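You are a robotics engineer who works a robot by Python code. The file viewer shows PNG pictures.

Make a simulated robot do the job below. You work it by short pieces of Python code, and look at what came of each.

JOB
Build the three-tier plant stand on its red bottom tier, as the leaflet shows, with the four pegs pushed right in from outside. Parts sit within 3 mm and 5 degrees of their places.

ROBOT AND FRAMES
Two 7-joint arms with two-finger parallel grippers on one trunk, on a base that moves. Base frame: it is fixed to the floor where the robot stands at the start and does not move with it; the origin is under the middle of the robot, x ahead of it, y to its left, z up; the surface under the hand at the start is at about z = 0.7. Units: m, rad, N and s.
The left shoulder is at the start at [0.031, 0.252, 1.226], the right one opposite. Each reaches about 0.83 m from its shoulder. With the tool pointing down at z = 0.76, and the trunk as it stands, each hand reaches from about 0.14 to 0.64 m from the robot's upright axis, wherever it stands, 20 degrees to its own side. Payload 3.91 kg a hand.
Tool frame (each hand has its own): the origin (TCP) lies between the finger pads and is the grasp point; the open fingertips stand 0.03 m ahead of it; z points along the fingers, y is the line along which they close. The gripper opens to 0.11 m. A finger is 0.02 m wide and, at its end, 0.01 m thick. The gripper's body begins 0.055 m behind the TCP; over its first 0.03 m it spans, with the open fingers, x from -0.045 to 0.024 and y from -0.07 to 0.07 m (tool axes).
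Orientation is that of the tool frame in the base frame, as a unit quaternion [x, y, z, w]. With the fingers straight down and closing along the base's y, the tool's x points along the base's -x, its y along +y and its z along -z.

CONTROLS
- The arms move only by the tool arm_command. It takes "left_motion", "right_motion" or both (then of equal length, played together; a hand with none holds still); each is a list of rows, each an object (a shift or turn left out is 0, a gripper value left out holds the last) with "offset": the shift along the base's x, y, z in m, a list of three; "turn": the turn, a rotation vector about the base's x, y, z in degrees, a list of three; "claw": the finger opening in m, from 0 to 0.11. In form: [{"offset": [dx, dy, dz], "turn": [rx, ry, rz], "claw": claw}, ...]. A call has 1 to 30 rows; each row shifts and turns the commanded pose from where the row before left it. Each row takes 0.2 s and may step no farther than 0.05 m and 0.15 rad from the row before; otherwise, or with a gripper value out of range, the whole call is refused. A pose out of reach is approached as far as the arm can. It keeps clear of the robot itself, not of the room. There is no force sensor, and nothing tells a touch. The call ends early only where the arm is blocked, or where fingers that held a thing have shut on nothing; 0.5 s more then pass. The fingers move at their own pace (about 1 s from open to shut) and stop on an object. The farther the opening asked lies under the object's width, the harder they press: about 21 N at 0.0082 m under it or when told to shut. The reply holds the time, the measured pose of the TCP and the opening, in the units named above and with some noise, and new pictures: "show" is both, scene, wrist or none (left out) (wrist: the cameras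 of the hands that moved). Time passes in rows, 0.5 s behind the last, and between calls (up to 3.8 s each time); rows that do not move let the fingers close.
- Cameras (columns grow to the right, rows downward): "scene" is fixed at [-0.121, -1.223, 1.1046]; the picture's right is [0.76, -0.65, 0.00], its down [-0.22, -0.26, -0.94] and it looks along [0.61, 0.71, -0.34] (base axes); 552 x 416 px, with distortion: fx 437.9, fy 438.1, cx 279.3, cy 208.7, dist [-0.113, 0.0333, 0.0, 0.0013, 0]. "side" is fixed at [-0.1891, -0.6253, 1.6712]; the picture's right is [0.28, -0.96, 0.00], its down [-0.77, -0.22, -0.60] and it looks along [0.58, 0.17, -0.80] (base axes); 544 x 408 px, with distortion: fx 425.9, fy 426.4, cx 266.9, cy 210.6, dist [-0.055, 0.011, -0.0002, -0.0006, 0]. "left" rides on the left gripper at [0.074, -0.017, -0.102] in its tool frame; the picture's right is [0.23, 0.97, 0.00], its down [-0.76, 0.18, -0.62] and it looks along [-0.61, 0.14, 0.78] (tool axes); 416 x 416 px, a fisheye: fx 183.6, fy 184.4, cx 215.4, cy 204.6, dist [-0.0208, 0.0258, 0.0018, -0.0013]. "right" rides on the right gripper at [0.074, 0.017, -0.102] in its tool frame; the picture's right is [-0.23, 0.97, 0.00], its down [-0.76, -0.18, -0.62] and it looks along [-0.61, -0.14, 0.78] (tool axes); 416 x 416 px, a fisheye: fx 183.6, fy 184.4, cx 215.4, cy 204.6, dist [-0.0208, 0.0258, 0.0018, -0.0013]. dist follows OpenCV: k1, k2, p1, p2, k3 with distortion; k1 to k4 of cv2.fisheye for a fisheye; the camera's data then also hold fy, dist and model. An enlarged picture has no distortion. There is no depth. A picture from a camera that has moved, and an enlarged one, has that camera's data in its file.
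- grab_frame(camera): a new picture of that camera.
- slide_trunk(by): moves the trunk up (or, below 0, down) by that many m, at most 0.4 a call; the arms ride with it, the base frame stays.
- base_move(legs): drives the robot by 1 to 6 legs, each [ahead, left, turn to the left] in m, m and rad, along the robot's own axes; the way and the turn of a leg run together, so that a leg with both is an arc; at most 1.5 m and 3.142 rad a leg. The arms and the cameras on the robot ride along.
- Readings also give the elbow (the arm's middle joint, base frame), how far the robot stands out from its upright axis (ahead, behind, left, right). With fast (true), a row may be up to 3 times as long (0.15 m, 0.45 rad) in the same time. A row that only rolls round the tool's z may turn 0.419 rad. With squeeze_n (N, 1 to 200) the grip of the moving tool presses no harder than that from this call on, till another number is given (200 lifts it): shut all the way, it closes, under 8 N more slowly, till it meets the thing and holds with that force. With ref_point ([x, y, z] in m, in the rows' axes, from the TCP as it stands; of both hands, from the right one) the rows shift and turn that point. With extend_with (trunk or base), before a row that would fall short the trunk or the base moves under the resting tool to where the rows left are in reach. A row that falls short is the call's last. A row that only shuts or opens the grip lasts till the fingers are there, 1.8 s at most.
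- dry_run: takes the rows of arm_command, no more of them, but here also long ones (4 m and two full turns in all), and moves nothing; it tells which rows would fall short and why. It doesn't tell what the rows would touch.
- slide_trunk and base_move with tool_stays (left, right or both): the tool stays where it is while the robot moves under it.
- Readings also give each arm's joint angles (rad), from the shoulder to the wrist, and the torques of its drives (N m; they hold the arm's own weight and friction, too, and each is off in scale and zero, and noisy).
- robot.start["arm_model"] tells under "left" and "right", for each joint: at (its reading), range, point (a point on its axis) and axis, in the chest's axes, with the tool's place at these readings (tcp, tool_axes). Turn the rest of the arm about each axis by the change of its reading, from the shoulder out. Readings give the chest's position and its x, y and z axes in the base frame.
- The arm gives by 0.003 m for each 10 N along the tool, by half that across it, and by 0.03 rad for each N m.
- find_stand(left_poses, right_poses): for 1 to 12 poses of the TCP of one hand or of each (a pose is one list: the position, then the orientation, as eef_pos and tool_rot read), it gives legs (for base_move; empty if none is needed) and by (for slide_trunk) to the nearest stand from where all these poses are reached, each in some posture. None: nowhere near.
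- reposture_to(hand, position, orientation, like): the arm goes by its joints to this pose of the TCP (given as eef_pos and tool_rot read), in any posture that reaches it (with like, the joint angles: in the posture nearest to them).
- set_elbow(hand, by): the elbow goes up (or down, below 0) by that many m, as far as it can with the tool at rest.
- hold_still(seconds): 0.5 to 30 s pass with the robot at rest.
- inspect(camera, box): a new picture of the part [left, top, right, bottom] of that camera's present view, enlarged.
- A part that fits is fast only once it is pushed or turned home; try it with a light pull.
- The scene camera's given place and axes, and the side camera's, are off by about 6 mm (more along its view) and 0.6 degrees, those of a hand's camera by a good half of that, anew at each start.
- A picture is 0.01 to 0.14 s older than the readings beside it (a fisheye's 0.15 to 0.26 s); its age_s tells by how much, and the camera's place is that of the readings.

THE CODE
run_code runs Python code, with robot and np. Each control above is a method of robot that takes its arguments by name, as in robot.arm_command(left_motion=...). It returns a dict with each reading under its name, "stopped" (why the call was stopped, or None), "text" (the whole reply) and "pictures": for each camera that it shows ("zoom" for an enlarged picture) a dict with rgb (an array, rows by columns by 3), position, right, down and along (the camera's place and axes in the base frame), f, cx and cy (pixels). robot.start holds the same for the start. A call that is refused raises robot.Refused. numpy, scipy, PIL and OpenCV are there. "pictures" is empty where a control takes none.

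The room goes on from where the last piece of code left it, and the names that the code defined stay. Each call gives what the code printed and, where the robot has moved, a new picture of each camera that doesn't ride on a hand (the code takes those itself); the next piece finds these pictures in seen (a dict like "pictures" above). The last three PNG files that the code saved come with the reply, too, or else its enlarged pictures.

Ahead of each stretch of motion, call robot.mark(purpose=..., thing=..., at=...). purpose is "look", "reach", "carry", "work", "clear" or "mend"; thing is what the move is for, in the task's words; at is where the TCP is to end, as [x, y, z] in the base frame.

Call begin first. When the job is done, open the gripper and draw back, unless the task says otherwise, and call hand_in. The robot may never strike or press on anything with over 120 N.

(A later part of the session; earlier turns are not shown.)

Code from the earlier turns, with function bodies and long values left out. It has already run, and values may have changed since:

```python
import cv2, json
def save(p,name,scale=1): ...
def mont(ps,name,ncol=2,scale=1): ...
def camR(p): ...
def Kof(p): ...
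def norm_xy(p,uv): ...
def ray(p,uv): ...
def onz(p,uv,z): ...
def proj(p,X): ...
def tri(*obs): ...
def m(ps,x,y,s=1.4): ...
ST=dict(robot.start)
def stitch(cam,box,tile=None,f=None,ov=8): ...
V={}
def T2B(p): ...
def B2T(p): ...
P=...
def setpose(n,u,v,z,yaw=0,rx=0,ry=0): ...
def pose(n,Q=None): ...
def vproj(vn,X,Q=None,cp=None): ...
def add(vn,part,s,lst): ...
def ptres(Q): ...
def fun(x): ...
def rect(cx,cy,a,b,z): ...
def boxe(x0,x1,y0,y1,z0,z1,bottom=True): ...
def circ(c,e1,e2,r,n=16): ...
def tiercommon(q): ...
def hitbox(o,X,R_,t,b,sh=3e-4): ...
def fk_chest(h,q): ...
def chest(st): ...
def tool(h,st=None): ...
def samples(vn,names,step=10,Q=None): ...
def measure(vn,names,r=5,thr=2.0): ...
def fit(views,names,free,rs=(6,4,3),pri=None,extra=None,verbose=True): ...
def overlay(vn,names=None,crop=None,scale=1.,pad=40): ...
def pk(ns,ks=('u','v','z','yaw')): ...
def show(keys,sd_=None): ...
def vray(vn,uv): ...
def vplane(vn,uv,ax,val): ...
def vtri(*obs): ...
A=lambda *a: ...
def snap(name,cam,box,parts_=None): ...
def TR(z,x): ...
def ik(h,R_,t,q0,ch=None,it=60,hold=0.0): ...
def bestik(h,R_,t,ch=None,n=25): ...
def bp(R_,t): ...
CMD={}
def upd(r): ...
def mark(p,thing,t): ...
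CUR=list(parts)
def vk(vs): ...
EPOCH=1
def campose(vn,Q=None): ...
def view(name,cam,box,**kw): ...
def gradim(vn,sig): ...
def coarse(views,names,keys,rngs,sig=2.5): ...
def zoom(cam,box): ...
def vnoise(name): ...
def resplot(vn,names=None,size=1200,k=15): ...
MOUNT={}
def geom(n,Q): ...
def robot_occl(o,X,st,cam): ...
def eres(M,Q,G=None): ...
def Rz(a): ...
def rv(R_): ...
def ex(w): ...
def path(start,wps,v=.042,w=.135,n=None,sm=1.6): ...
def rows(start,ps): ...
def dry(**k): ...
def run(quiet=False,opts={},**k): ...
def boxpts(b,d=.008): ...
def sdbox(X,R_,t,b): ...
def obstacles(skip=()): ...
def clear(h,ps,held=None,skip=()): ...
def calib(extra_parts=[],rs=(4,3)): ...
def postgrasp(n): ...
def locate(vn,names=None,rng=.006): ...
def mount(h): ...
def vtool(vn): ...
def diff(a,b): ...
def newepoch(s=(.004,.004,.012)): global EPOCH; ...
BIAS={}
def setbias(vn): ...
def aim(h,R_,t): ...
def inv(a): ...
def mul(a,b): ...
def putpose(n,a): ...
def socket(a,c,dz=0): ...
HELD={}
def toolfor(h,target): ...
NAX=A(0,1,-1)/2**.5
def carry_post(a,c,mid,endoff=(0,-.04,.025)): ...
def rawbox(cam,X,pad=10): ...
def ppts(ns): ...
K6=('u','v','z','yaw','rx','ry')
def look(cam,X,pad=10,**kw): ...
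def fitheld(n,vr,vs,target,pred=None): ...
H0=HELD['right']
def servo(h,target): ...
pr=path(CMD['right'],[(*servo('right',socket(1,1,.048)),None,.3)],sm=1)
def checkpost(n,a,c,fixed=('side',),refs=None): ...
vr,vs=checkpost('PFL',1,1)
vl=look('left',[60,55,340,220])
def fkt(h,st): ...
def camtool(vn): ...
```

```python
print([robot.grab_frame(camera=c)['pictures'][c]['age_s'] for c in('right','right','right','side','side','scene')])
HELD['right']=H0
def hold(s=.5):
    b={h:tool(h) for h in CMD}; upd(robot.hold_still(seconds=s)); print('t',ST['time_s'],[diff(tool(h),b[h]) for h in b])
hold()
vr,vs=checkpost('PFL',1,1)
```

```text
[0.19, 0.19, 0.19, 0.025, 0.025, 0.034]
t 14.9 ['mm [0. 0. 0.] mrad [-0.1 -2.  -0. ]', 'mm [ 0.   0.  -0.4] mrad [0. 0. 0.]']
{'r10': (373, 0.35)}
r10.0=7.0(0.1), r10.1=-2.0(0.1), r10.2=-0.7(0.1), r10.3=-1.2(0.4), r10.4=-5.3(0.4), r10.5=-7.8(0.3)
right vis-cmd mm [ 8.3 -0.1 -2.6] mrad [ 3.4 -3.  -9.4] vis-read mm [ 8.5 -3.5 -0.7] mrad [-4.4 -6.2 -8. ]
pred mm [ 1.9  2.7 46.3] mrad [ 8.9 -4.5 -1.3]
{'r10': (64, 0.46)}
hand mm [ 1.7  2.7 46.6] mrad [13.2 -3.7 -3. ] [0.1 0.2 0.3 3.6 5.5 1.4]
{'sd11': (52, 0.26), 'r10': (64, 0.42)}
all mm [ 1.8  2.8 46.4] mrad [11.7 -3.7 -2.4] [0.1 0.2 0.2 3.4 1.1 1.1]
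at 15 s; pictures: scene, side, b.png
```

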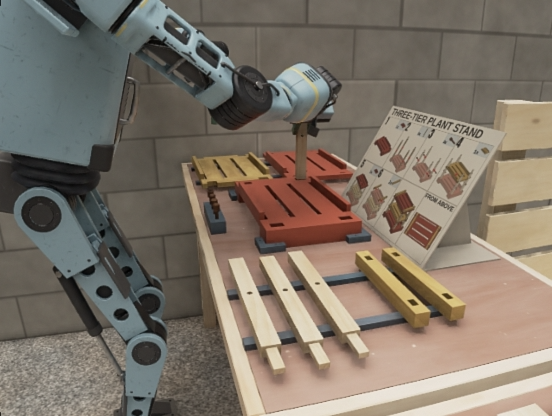

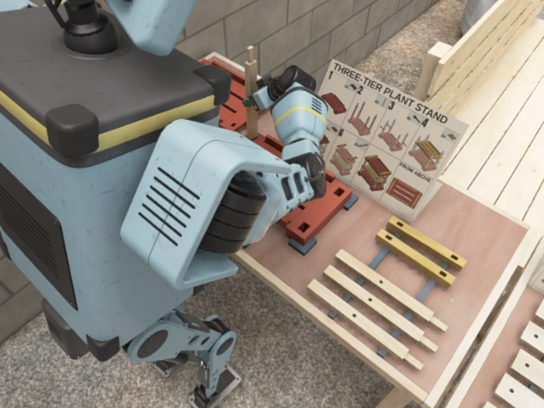

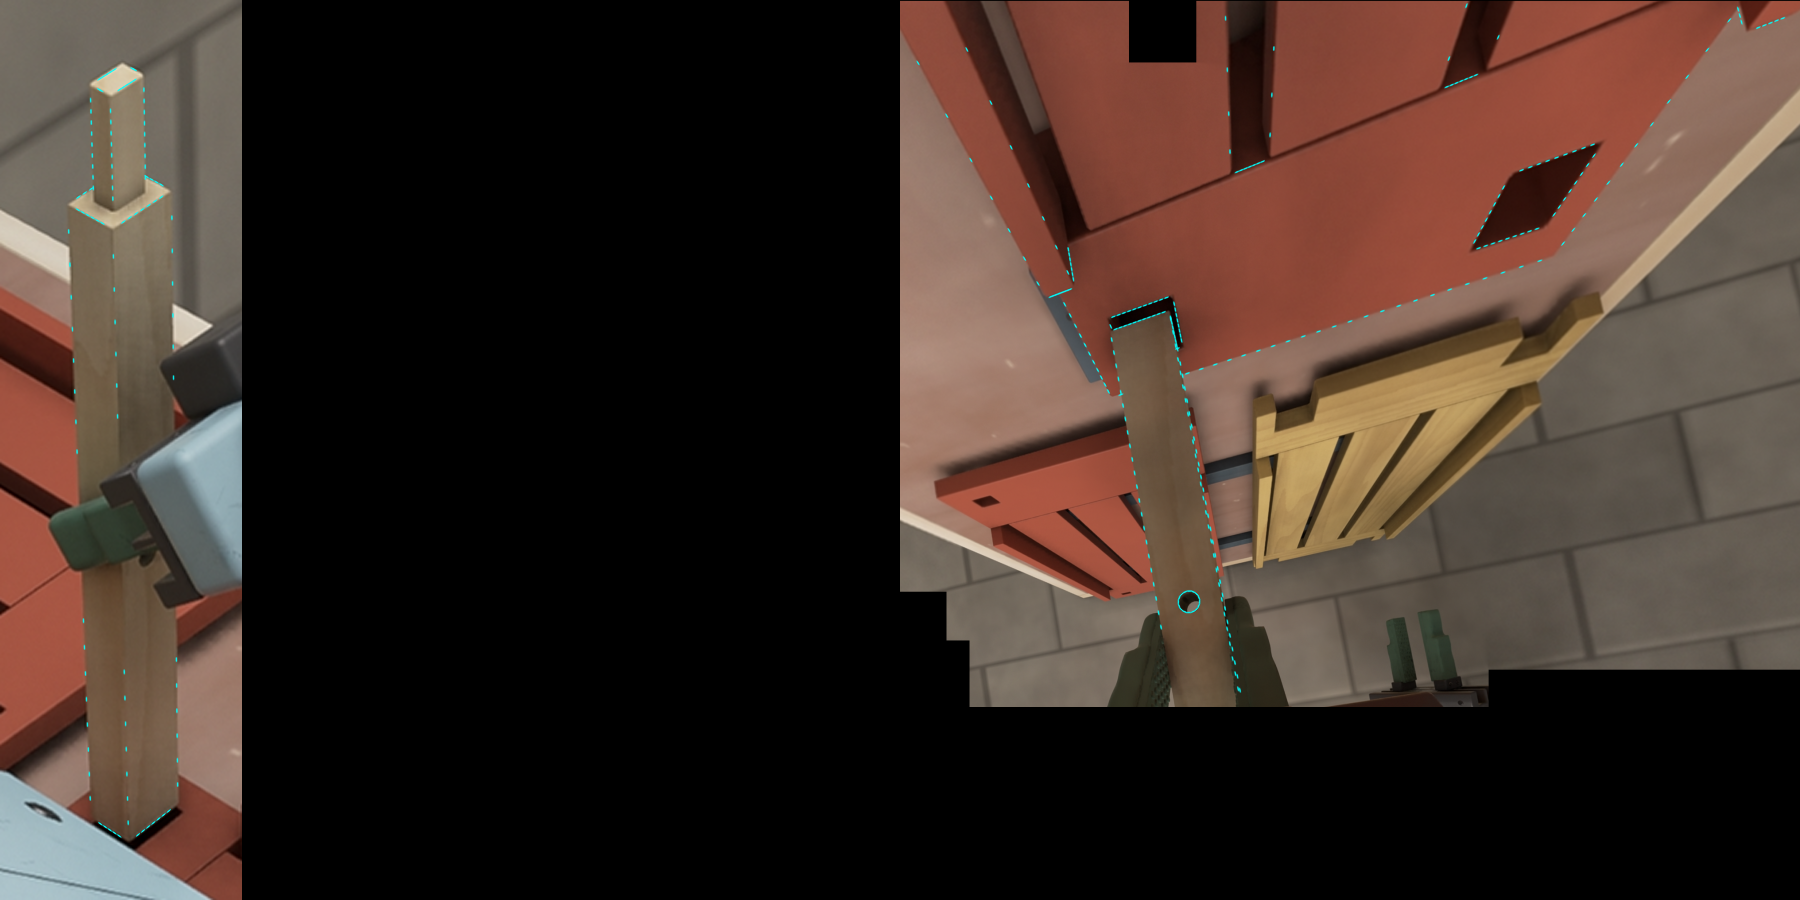

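```python
def still(ps,n=2): return ps+[ps[-1]]*n
pr=still(path(CMD['right'],[(*servo('right',socket(1,1,.0465)),None,.3)],sm=.5))
run(right=pr)
vr,vs=checkpost('PFL',1,1)
```

```text
right t=15.6 pos [0.8019 0.0194 0.9017] err mm [-1.6  1.3 -0.7] mrad [4.3 4.4 6.5] gap 0.0278 
   q [1.089, -0.096, -0.808, 1.012, 1.19, -1.127, -0.958] tq [20.1, -5.76, 3.98, 6.88, 0.66, 0.48, 0.14] chest [ 0.2895 -0.1234  1.2308]
{'r12': (372, 0.32)}
r12.0=6.5(0.1), r12.1=-3.0(0.1), r12.2=-1.0(0.2), r12.3=0.6(0.5), r12.4=-5.4(0.4), r12.5=-8.6(0.3)
right vis-cmd mm [ 7.4 -1.1 -1.6] mrad [ 1.  -2.5 -3.1] vis-read mm [ 9.  -2.4 -0.9] mrad [-3.3 -6.9 -9.6]
pred mm [-1.1 -1.4 47.4] mrad [-2.4  0.5  6.3]
{'r12': (62, 0.46)}
hand mm [-1.2 -1.9 48.2] mrad [10.3 -2.5  5.7] [0.1 0.2 0.3 3.5 4.9 1.3]
{'sd13': (52, 0.28), 'r12': (64, 0.63)}
all mm [-1.  -1.4 47.5] mrad [-0.1 -1.5  6.4] [0.1 0.2 0.2 3.5 1.1 1.1]
at 16 s; pictures: scene, side, b.png
```

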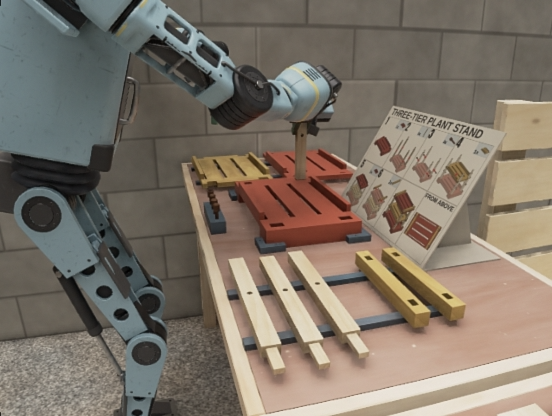

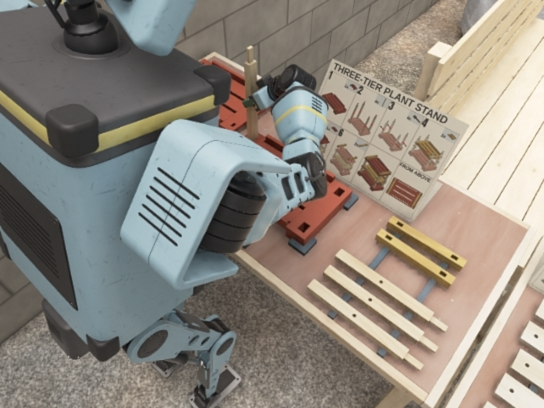

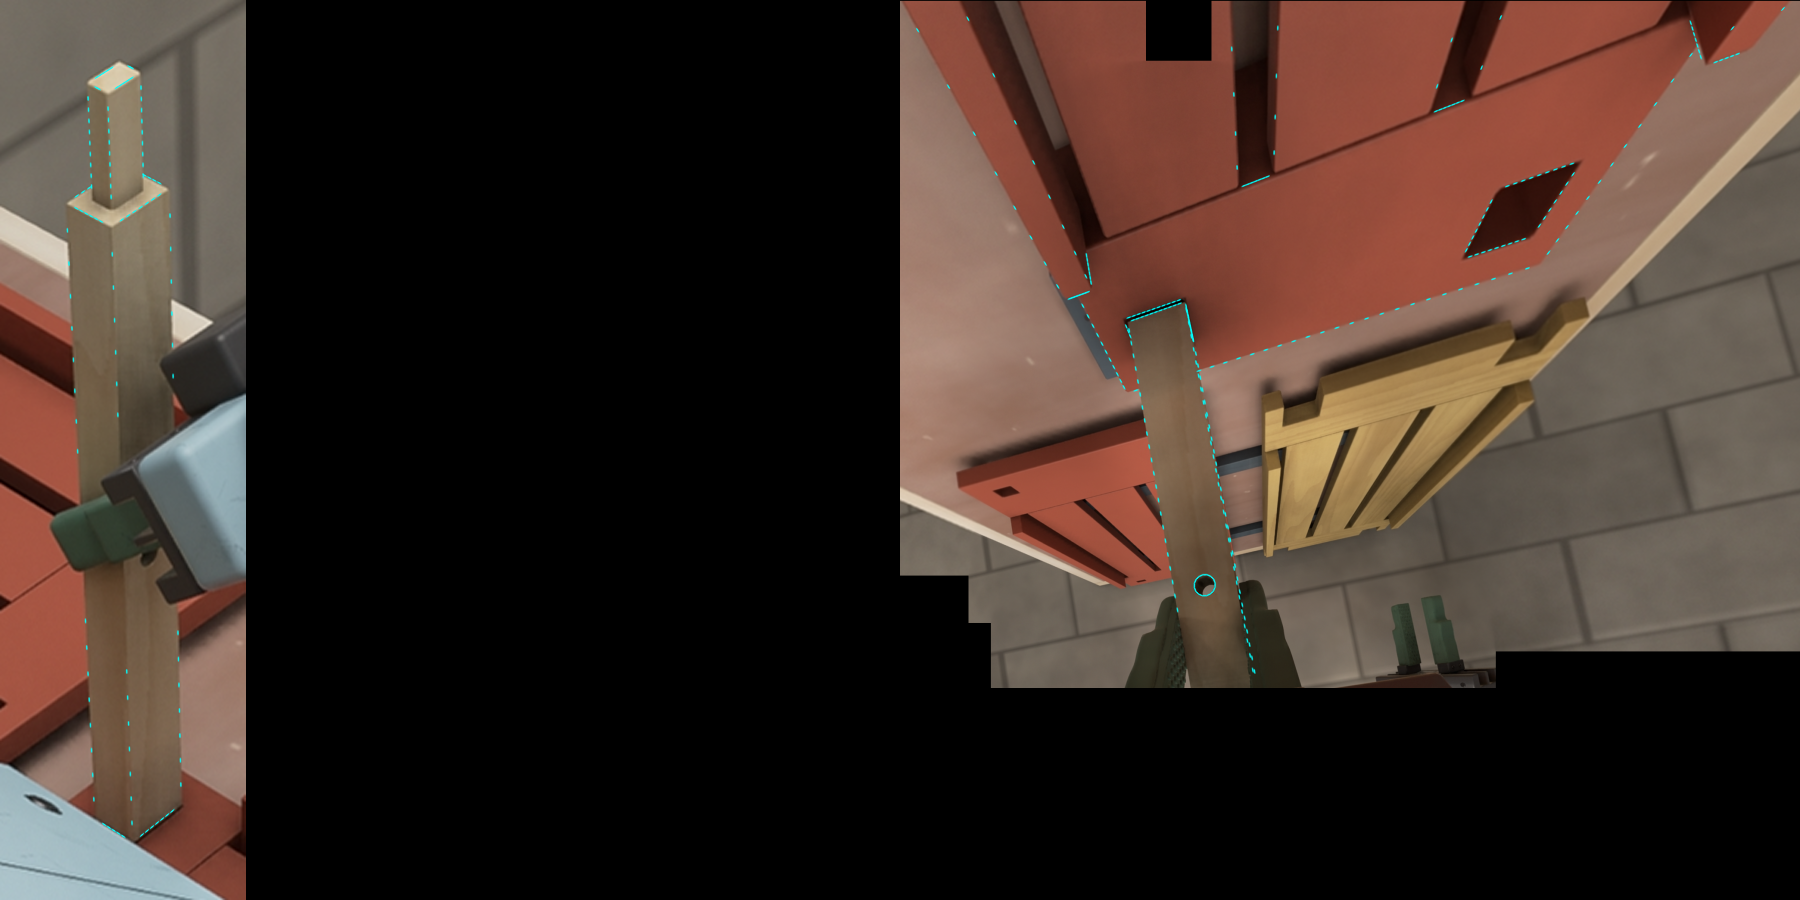

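```python
def rel(h,d,w=(0,0,0)): return ex(A(*w))@CMD[h][0],CMD[h][1]+A(*d)
R_,t=rel('right',(.0005,.0007,-.0015))
pr=[(R_,t,0.),(R_,t+A(0,0,-.003),0.),(R_,t+A(0,0,-.0065),0.)]
run(right=still(pr,1))
vr,vs=checkpost('PFL',1,1)
```

```text
right t=16.5 pos [0.8032 0.0205 0.8938] err mm [-0.8  1.8 -0.6] mrad [4.3 4.4 6.5] gap 0.0278 
   q [1.086, -0.106, -0.806, 0.983, 1.194, -1.115, -0.983] tq [19.04, -5.34, 3.32, 7.06, 0.5, 0.46, 0.22] chest [ 0.2895 -0.1234  1.2308]
{'r14': (344, 0.35)}
r14.0=7.7(0.1), r14.1=-2.5(0.1), r14.2=2.8(0.1), r14.3=-1.6(0.4), r14.4=-6.2(0.4), r14.5=-7.3(0.3)
right vis-cmd mm [ 8.4 -0.5  0.7] mrad [ 2.  -2.  -2.2] vis-read mm [ 9.1 -2.3  1.3] mrad [-2.3 -6.4 -8.7]
pred mm [ 0.4 -0.  41.9] mrad [ 0.9 -1.   7.2]
{'r14': (53, 0.45)}
hand mm [-0.3 -2.5 42.6] mrad [-1.5  1.6  7.7] [ 0.2  1.1  0.4  3.7 12.6  2.1]
{'sd15': (42, 0.09), 'r14': (55, 0.37)}
all mm [ 0.4  0.1 41.7] mrad [-3.1  1.2  6.5] [0.2 0.5 0.2 3.6 2.7 1.5]
at 17 s; pictures: scene, side, b.png
```

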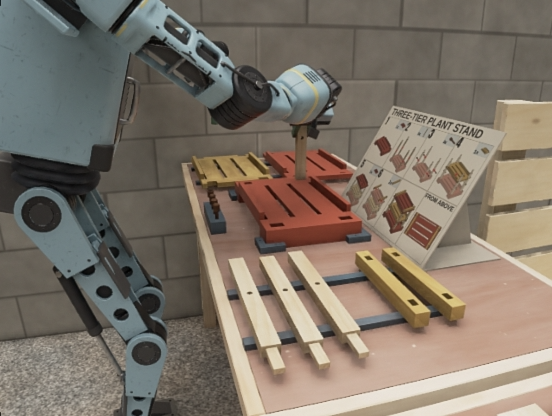

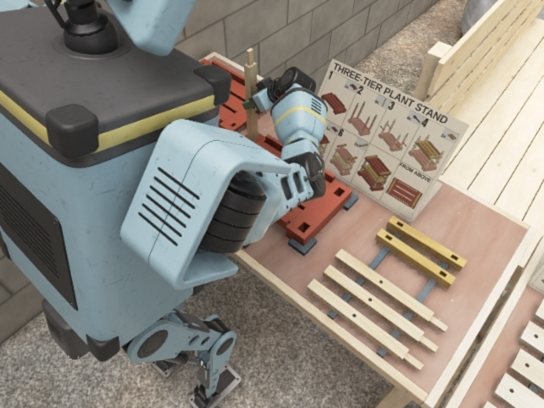

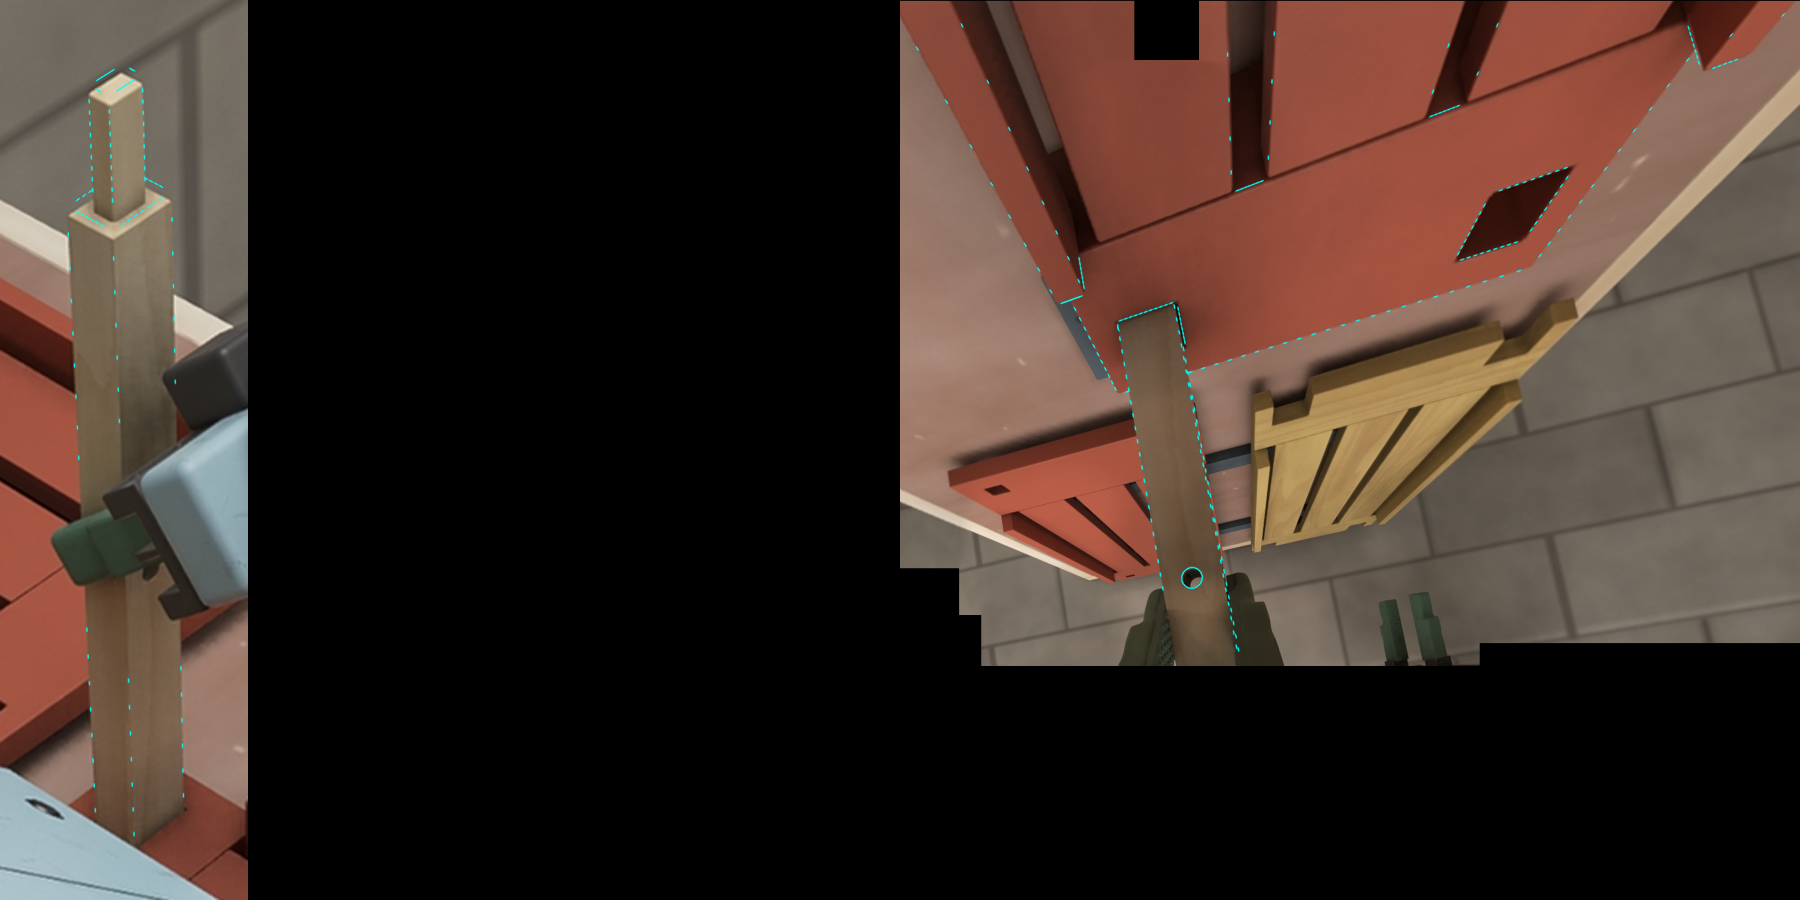

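```python
def still(ps,n=3): return ps+[ps[-1]]*n
Rb,tb_=pose('B')
for uv in[(600,803),(850,777)]:
    o,d=vray('sc0',uv); o=(o-tb_)@Rb; d=d@Rb; print(o+d*(-P['hl']-o[1])/d[1])
R_,t=rel('right',(-.0002,0,-.042))
mark('carry','first post',t)
pr=path(CMD['right'],[(R_,t,None,.25)],sm=1.2)
run(right=still(pr))
vr,vs=checkpost('PFL',1,1,fixed=('side','scene'))
```

```text
[-0.0546 -0.1897 -0.0445]
[ 0.0618 -0.1897 -0.046 ]
time_s: 18.4
left_eef_pos: [0.6545, -0.0083, 0.9103]
left_tool_rot: [0.453, 0.891, 0.001, 0.0]
left_finger_gap: 0.0269
left_joint angles: [0.73, 1.412, -0.817, 2.194, 1.246, -1.379, 0.246]
left_joint torques: [7.1, 11.37, 6.04, 1.16, -0.23, -0.19, 0.04]
left_elbow: [0.5159, 0.2603, 1.1685]
right_eef_pos: [0.7359, -0.3224, 0.8642]
right_tool_rot: [-0.485, 0.762, 0.231, 0.361]
right_finger_gap: 0.0278
right_joint angles: [1.063, -0.134, -0.791, 0.874, 1.222, -1.061, -1.101]
right_joint torques: [9.66, 0.24, -1.62, 0.07, -1.92, -0.89, 0.14]
right_elbow: [0.3726, -0.5158, 1.0112]
right joints allow a turn about the tool's z of: [3.142, -1.92]
trunk travel left (down, up): [-0.479, 0.035]
robot x, y, heading: [0.1985, -0.2297, -0.43]
stands out: [0.582, 0.28, 0.649, 0.314]
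chest position: [0.2076, -0.2347, 1.231]
chest axes: [[0.8753, -0.4064, -0.2619], [0.4212, 0.907, 0.0004], [0.2374, -0.1107, 0.9651]]
Traceback (most recent call last):
  File "code34", line 9, in <module>
    run(right=still(pr))
    ~~~^^^^^^^^^^^^^^^^^
  File "code20", line 54, in run
    if bad: print(r['text']); raise RuntimeError('stopped or off')
                              ^^^^^^^^^^^^^^^^^^^^^^^^^^^^^^^^^^^^
RuntimeError: stopped or off
at 18 s; pictures: scene, side
```

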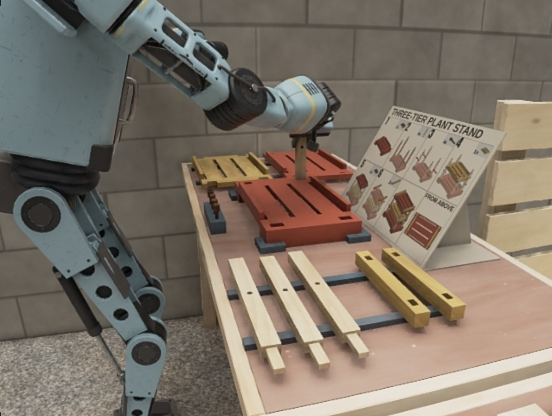

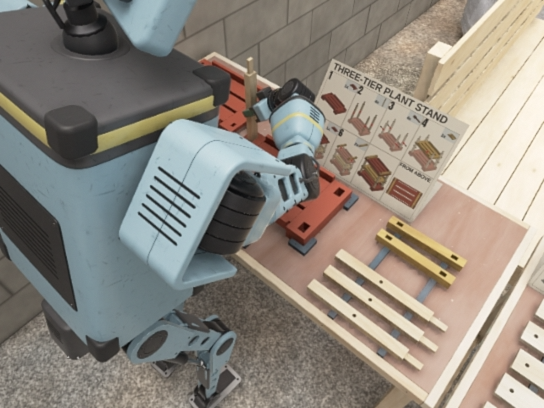

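```python
def wrench(h,tq0,st=None):
    st=st or ST; Rn,tn,pts,ax=fk_chest(h,st[h+'_joint angles']); J=np.r_[np.cross(ax,tn-pts).T,ax.T]; Rc,_=chest(st)
    d=A(*st[h+'_joint torques'])-A(*tq0); wgt=1/A(.5,.5,.3,.2,.1,.08,.06)
    w=np.linalg.lstsq(J.T*wgt[:,None],d*wgt,rcond=None)[0]; return (Rc@w[:3]).round(1),(Rc@w[3:]).round(2)
tq0=V['r14']['st']['right_joint torques']; print('wrench by hand',wrench('right',tq0)); print(diff(tool('right'),CMD['right']))
def handlook(h,box,refs,d0):
    vr=look(h,box)
    for k in range(3): P['%s.%d'%(vr,k)]=float(d0[k])
    locate(vr,refs); print('vis-read',diff(vtool(vr),tool(h)),'vis-cmd',diff(vtool(vr),CMD[h])); return vr
HELD['right']=H0
vr=handlook('right',[100,5,350,240],['B','Y','T'],(.007,-.002,0))
vs=[look(cm,ppts(['PFL']),20) for cm in('side','scene')]
fitheld('PFL',vr,vs,socket(1,1))
mont([overlay(v,['PFL','B'] if v==vr else ['PFL'],crop=True,scale=700) for v in vs+[vr]],'b.png',ncol=3)
X=socket(-1,-1,.045)[1]
a=zoom('side',rawbox('side',X,14)); b=zoom('left',rawbox('left',socket(-1,1,.045)[1],18)); 
def cropat(vn,X,r=60,s=5):
    uv=vproj(vn,X)[0]; im=V[vn]['rgb']; l,t=int(uv[0]-r),int(uv[1]-r); return cv2.resize(im[max(t,0):t+2*r,max(l,0):l+2*r],None,fx=s,fy=s,interpolation=cv2.INTER_CUBIC),A(max(l,0),max(t,0))
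c,o=cropat('r0',X,50,5)
for dz in(0,.005,.01,.015,.02):
    uv=(vproj('r0',pose('B')[0]@A(-P['su']+.015,-P['sv']+.011,-.045+dz)+pose('B')[1])[0]-o+.5)*5; cv2.circle(c,tuple(uv.astype(int)),2,(0,255,255),-1)
d,o=cropat('l1',socket(1,1,.045)[1],50,5)
mont([a,b,c,d],'a.png',scale=1.3)
```

```text
wrench by hand (array([ -0.4,   0.5, -19.7]), array([-0.27, -0.13, -0.02]))
mm [-0.6  2.8 11.8] mrad [26.5 -2.3  7.4]
{'r16': (390, 0.36)}
r16.0=7.0(0.1), r16.1=-3.1(0.1), r16.2=-0.8(0.1), r16.3=-0.2(0.4), r16.4=-5.6(0.3), r16.5=-7.2(0.3)
vis-read mm [ 8.6 -2.6 -2.1] mrad [-3.4 -4.6 -9.2] vis-cmd mm [8.  0.2 9.7] mrad [23.1 -7.  -1.7]
pred mm [0.7 4.  8.9] mrad [16.9 -5.   8.7]
{'r16': (30, 0.28)}
hand mm [-0.1  1.2  8.1] mrad [-1.5  0.7  8.9] [ 0.3  1.9  0.5  3.7 18.8  2.7]
{'sd17': (44, 0.2), 'sc18': (10, 0.36), 'r16': (44, 0.58)}
all mm [-0.2  0.4 11.8] mrad [-3.9  0.4  8.4] [0.2 0.7 0.2 3.7 2.8 1.6]
at 18 s; pictures: a.png
```

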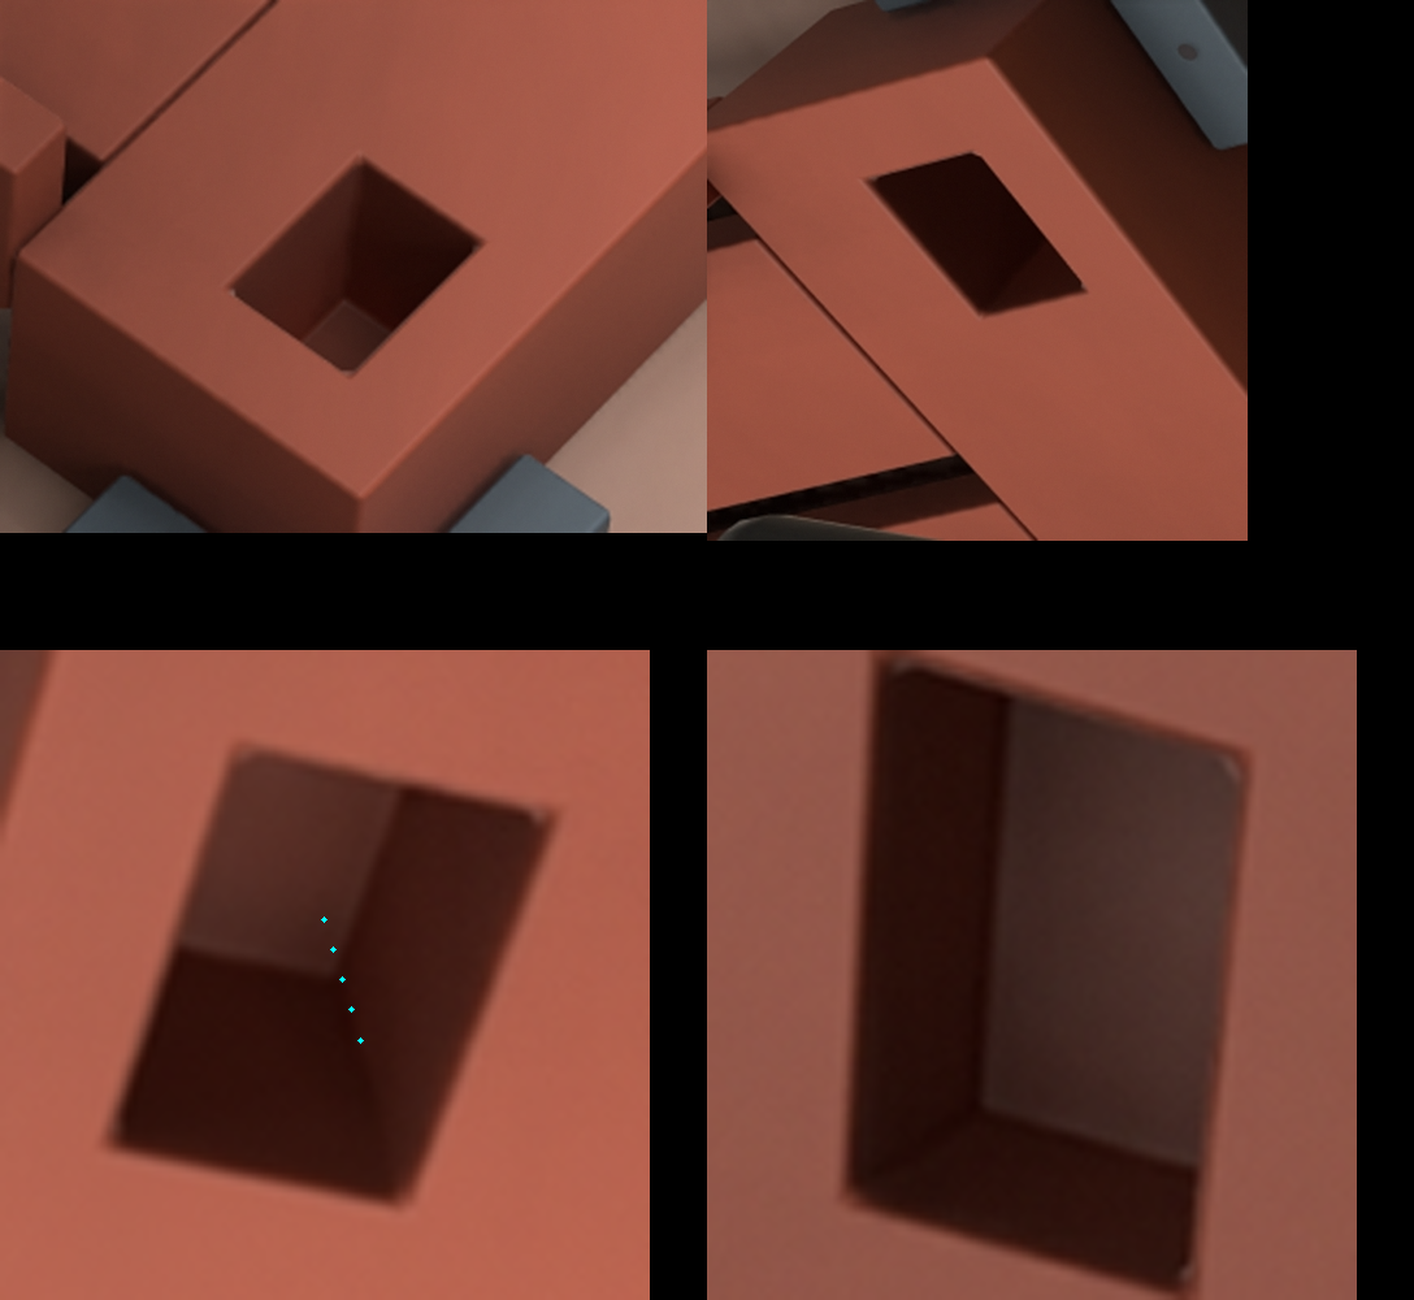

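```python
def socket(a,c,dz=0):
    R_,t=pose('B'); return R_@Rz(np.pi),t+R_@A(a*P['su'],c*P['sv'],-.035+dz)
def hmont(ims,name,h=800,maxw=1700):
    ims=[i['rgb'] if isinstance(i,dict) else i for i in ims]
    M=np.concatenate([cv2.resize(i,(max(1,int(i.shape[1]*h/i.shape[0])),h),interpolation=cv2.INTER_AREA if i.shape[0]>h else cv2.INTER_CUBIC) for i in ims],1); save(M,name,min(1,maxw/M.shape[1]))
def robot_occl(o,X,st,cam):
    hit=np.zeros(len(X),bool)
    if st is None: return hit
    Rc,tc=chest(st)
    if cam=='side': hit|=hitbox(o,X,Rc,tc,(-.13,.13,-.17,.17,-.35,.12),0)|hitbox(o,X,Rc,tc,(-.06,.10,-.32,.32,-.08,.085),0)
    for h in('left','right'):
        R_,t=tool(h,st); g=st[h+'_finger_gap']/2
        if cam==h: t=t+o-mul((R_,t),mount(h))[1]
        bs=[(-.026,.026,-.073,.073,-.125,-.053),(-.012,.012,g+.0005,g+.012,-.06,.031),(-.012,.012,-g-.012,-g-.0005,-.06,.031),(-.014,.014,g+.0005,g+.019,-.06,.005),(-.014,.014,-g-.019,-g-.0005,-.06,.005)]
        s=1 if h=='right' else -1
        if cam!=h: bs+=[(.03,.105,s*.02-.025,s*.02+.025,-.15,-.088),(-.06,0,-.025,.025,-.125,-.07)]
        for b in bs: hit|=hitbox(o,X,R_,t,b,0)
        if cam!=h:
            pts=fk_chest(h,st[h+'_joint angles'])[2]@Rc.T+tc
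            for a,b,r in[(pts[1],pts[3],.06),(pts[3],pts[5],.058),(pts[5],t-R_[:,2]*.13,.045)]:
                for s in np.linspace(0,1,9):
                    c=a+(b-a)*s; d=X-o; l=np.clip(((c-o)@d.T)/(d*d).sum(1),0,1); hit|=np.linalg.norm(o+d*l[:,None]-c,axis=1)<r
    return hit
putpose('PFL',socket(1,1))
sd_=fit(vs+[vr],['PFL'],pk(['PFL'],K6),rs=(12,8,5,3),pri={'PFL.yaw':(P['PFL.yaw'],.01)}); print(diff(pose('PFL'),socket(1,1)),sd_)
hmont([overlay(v,['PFL'],crop=True,scale=900) for v in vs+[vr]],'b.png',900)
```

```text
{'sd17': (38, 0.21), 'sc18': (13, 0.32), 'r16': (43, 0.47)}
mm [-0.3 -0.1  1.9] mrad [-5.8  1.3  1.5] {'PFL.u': np.float64(0.0002169863158111351), 'PFL.v': np.float64(0.0007987194288386201), 'PFL.z': np.float64(0.00015816831309062085), 'PFL.yaw': np.float64(0.006672894256762187), 'PFL.rx': np.float64(0.003282002773519198), 'PFL.ry': np.float64(0.0017136264317444048)}
at 18 s; pictures: b.png
```

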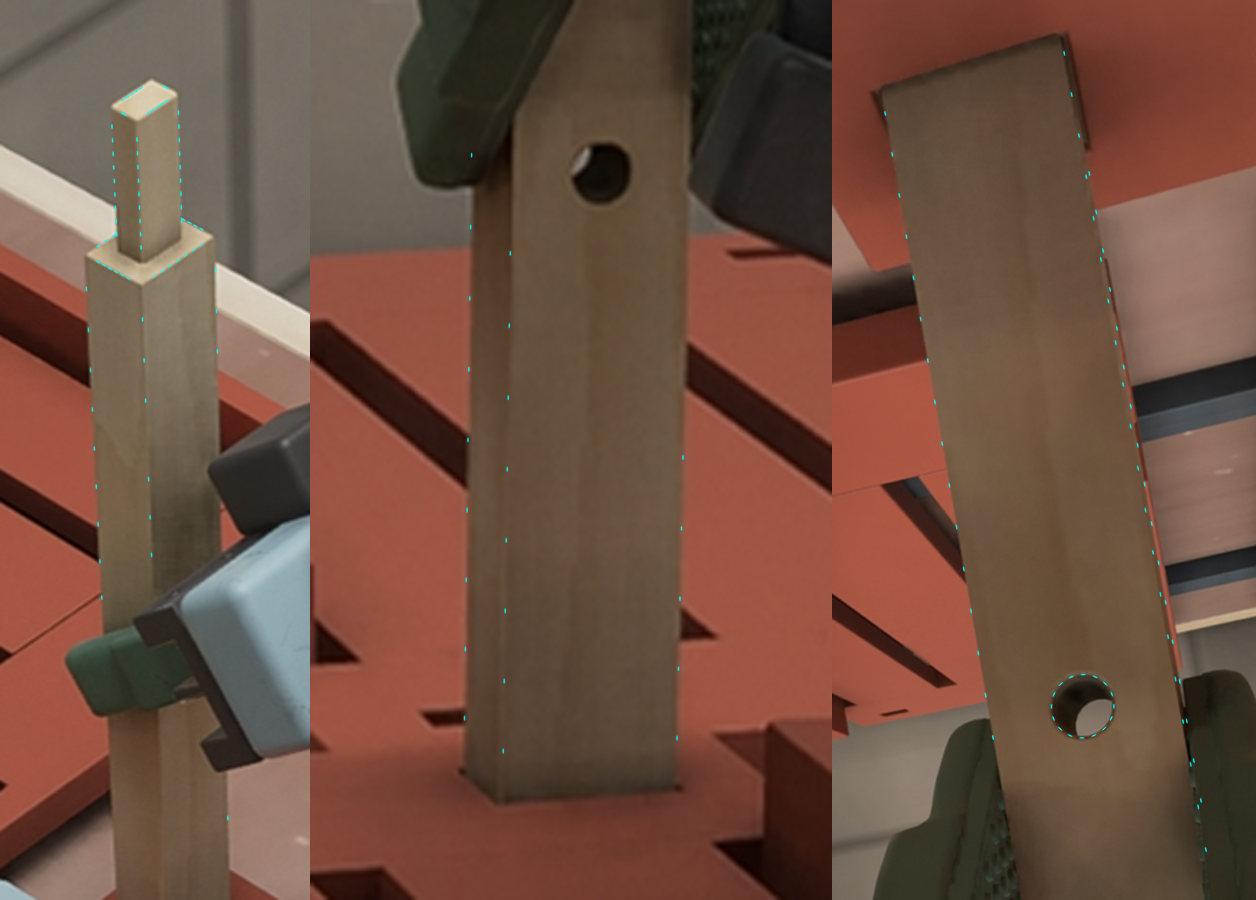

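```python
def snap(name,cam,box):
    z=zoom(cam,box); z.update(valid=np.ones(z['rgb'].shape[:2],bool),cam=cam,st={k:v for k,v in ST.items() if k!='pictures'},parts=list(CUR),ep=0 if cam in('scene','side') else EPOCH); V[name]=z; return z
Rb,tb_=pose('B')
def enh(im): return (np.clip(im.astype(float)/130,0,1)**.6*255).astype(np.uint8)
outs=[]
for vn,a,c,ca,cb,r_,s_ in[('t1',-1,-1,1,1,110,4),('t2',1,-1,1,1,110,4),('r0',-1,-1,1,1,44,10),('l1',1,1,1,-1,55,8)]:
    X=socket(a,c,.035)[1]
    if vn[0]=='t': snap(vn,'side',rawbox('side',X,14))
    im,o=cropat(vn,X,r_,s_); im=enh(im)
    for dz in(0,-.01,-.02,-.03,-.033,-.036,-.04):
        uv=(vproj(vn,Rb@A(a*P['su']+ca*.0148,c*P['sv']+cb*.0108,dz)+tb_)[0]-o+.5)*s_-.5; cv2.circle(im,tuple(np.rint(uv).astype(int)),2,(0,255,255),-1)
    outs.append(im); print(vn,o)
mont(outs,'a.png',scale=.9)
```

```text
t1 [161.  93.]
t2 [160.  94.]
r0 [1575. 1309.]
l1 [1257. 1008.]
at 18 s; pictures: a.png
```

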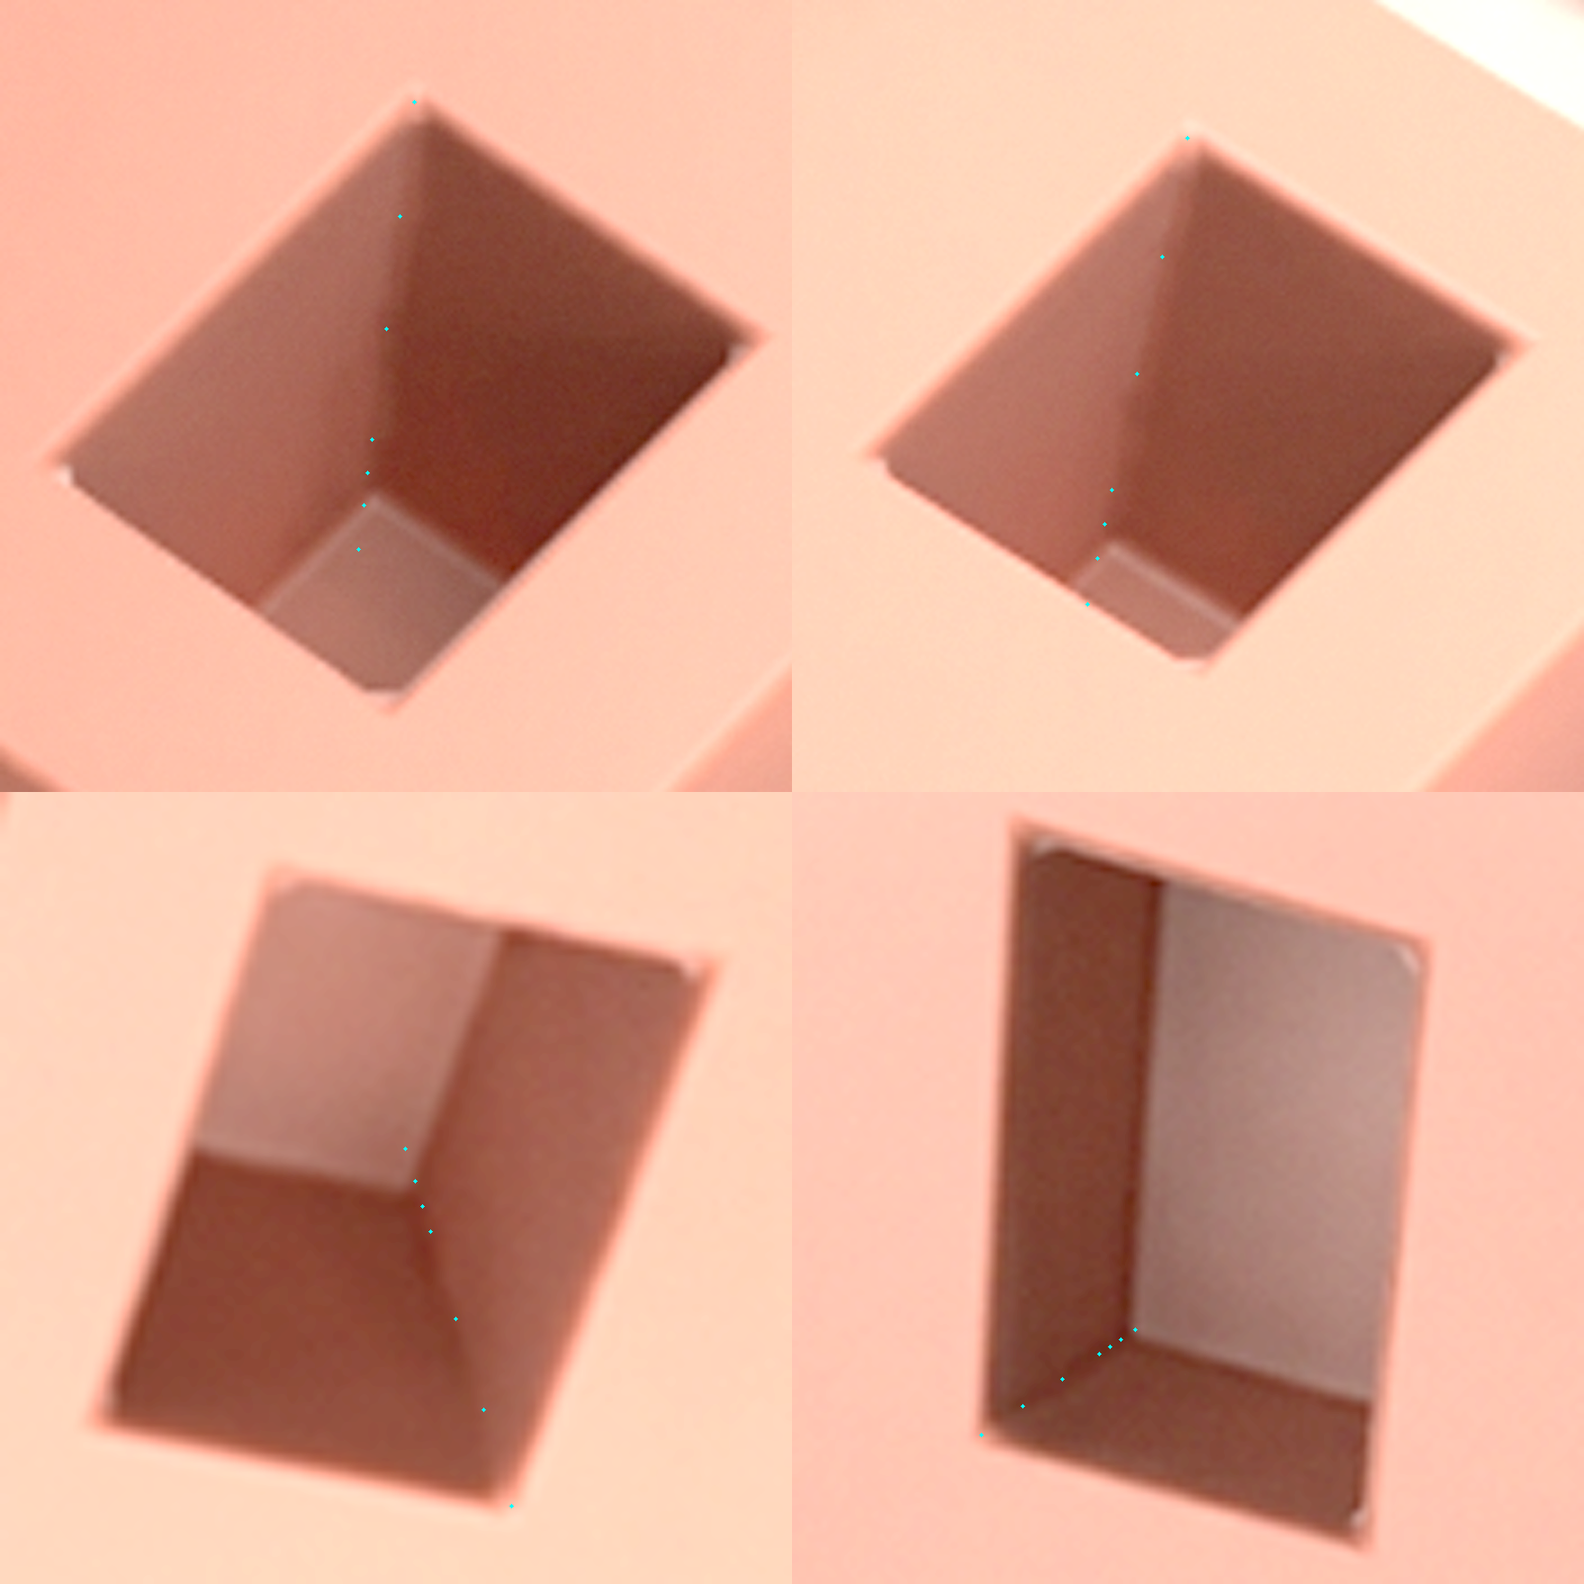

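```python
def socket(a,c,dz=0):
    R_,t=pose('B'); return R_@Rz(np.pi),t+R_@A(a*P['su'],c*P['sv'],-.0332+dz)
Rr,tr=tool('right'); Rn=ex(-A(.0043,.0044,.0065))@Rr; tn=tr-A(-.0008,.0018,-.0006)
mark('work','first post',tn)
pr=path(CMD['right'],[(Rn,tn+A(0,0,.0025),None,.2)],sm=.8)
run(right=still(pr)); print(wrench('right',tq0),diff(tool('right'),(Rr,tr)))
vs=[look(cm,ppts(['PFL']),20) for cm in('side','scene')]
sd_=fit(vs,['PFL'],pk(['PFL'],K6),rs=(10,8,5,3),pri={'PFL.yaw':(P['PFL.yaw'],.01),'PFL.v':(P['PFL.v'],.0005)}); print(diff(pose('PFL'),socket(1,1)))
hmont([overlay(v,['PFL'],crop=True,scale=900) for v in vs],'b.png',800)
```

```text
right t=19.7 pos [0.8035 0.0218 0.8684] err mm [-0.4  2.   1.1] mrad [-1.3  0.5  5.3] gap 0.0278 
   q [1.061, -0.124, -0.794, 0.913, 1.206, -1.068, -1.072] tq [19.74, -6.47, 3.14, 6.7, 0.66, 0.45, 0.1] chest [ 0.2895 -0.1228  1.2321]
(array([ 7.7,  5.3, -2.5]), array([-0.08,  0.92,  1.3 ])) mm [0.4 0.2 4.2] mrad [-5.6 -3.9 -1.2]
{'sd19': (37, 0.12), 'sc20': (13, 0.07)}
mm [ 0.8 -0.1  4.4] mrad [-11.7  -1.8   2.5]
at 20 s; pictures: scene, side, b.png
```

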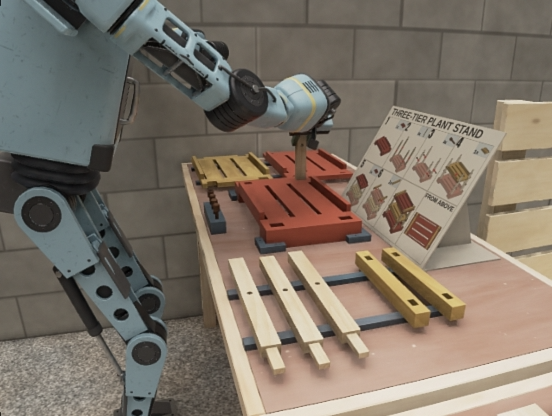

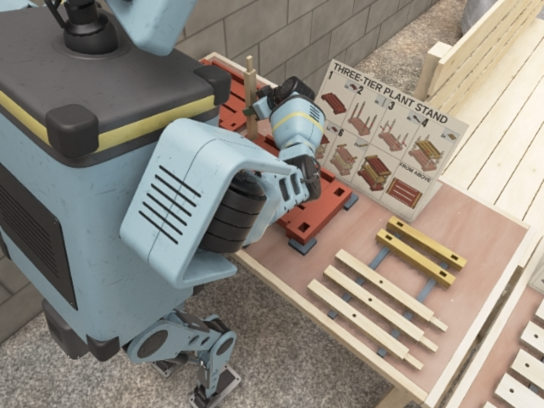

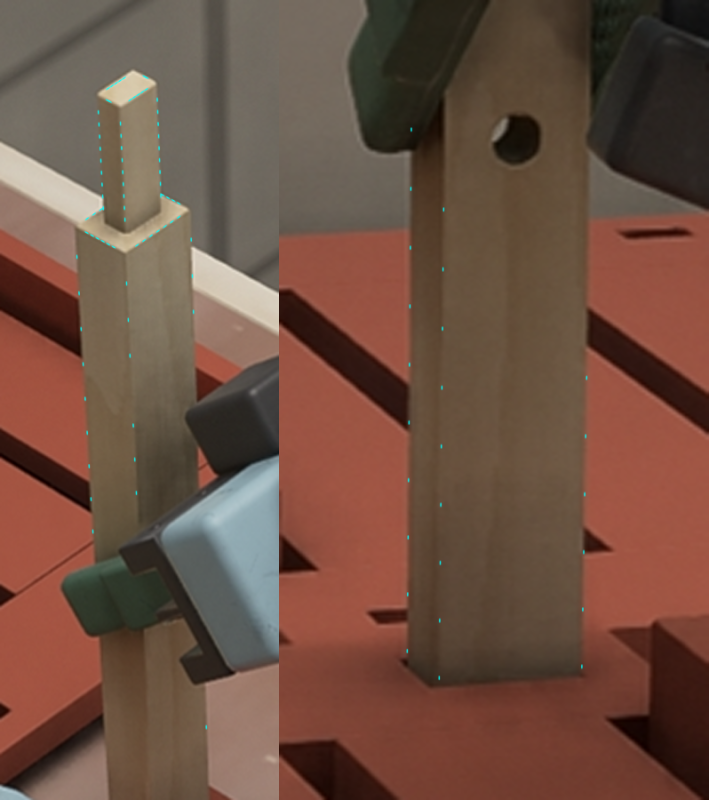

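```python
R_,t=rel('right',(-.0003,-.0012,-.009),(.009,0,0))
mark('work','first post',t)
run(right=still(path(CMD['right'],[(R_,t,None,.2)],sm=.8),1)); print(wrench('right',tq0),diff(tool('right'),(Rr,tr)))
def release_and_reach(n,mid,name,prev):
    R0,t0,_=CMD['right']
    a=[(R0,t0+A(0,0,.002),0.),(R0,t0+A(0,0,.002),.043)]
    BIAS['right']=(ex(A(0,-.002,-.005)),A(.0018,.0003,-.002)); Rc_,tc_=aim('right',*postgrasp(n))
    b=path(a[-1],[(None,t0+A(0,-.06,.02),None,.8),(ex(-NAX*np.pi/2)@Rc_,mid),(Rc_,tc_+A(0,-.005,.06)),(Rc_,tc_,None,.6)],w=.145)
    print(clear('right',b)); t_=robot.dry_run(right_motion=rows(CMD['right'],b))['text']; print(t_); assert t_.startswith('every')
    mark('clear',prev,b[2][1]); run(right=a)
    mark('reach',name,tc_); run(right=b+[(Rc_,tc_,0.)]+[(Rc_,tc_,0.)])
putpose('PFL',socket(1,1))
release_and_reach('P3',(.70,-.33,.88),'second post','first post')
vs=[look(cm,ppts(['PFL']),20) for cm in('side','scene')]
sd_=fit(vs,['PFL'],pk(['PFL'],K6),rs=(10,8,5,3),pri={'PFL.yaw':(P['PFL.yaw'],.01),'PFL.v':(P['PFL.v'],.0005)}); print(diff(pose('PFL'),socket(1,1)))
hmont([overlay(v,['PFL'],scale=900) for v in vs],'b.png',800)
```

```text
right t=20.4 pos [0.8035 0.0202 0.8643] err mm [-0.2  1.6  6. ] mrad [ 1.6 -0.8  3.4] gap 0.0278 
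   q [1.054, -0.129, -0.785, 0.888, 1.22, -1.056, -1.107] tq [15.33, -4.38, 0.88, 3.82, -0.38, 0.08, 0.0] chest [ 0.2887 -0.1227  1.2308]
(array([  6.4,   5.9, -11.6]), array([0.02, 0.55, 1.04])) mm [ 0.3 -1.4  0.1] mrad [ 6.3 -5.1 -3.1]
fing-PFL -1@0, fing-P2 4@27, fing-P3 6@27, fing-table 7@27, body-P3 18@27, body-P2 18@27 /28 rows
every row is in reach
right t=21.2 pos [0.8039 0.0199 0.8627] err mm [0.3 1.3 2.4] mrad [ 1.6 -0.8  3.4] gap 0.0427 
   q [1.051, -0.127, -0.784, 0.887, 1.22, -1.054, -1.112] tq [18.23, -5.96, 2.58, 6.87, 0.5, 0.3, 0.16] chest [ 0.2898 -0.1236  1.2321]
right t=28.0 pos [ 0.6478 -0.5595  0.7375] err mm [-0.8  1.9  1.1] mrad [1.3 0.  4.8] gap 0.0277 
   q [0.384, 0.777, -0.157, 1.141, 1.518, -1.466, 1.241] tq [9.15, 12.0, 4.45, 4.44, 0.58, -0.26, 0.15] chest [ 0.2899 -0.1236  1.2321]
{'sd21': (64, 0.28), 'sc22': (69, 0.2)}
mm [0.3 0.3 0.3] mrad [-1.5  0.   1.8]
at 28 s; pictures: scene, side, b.png
```

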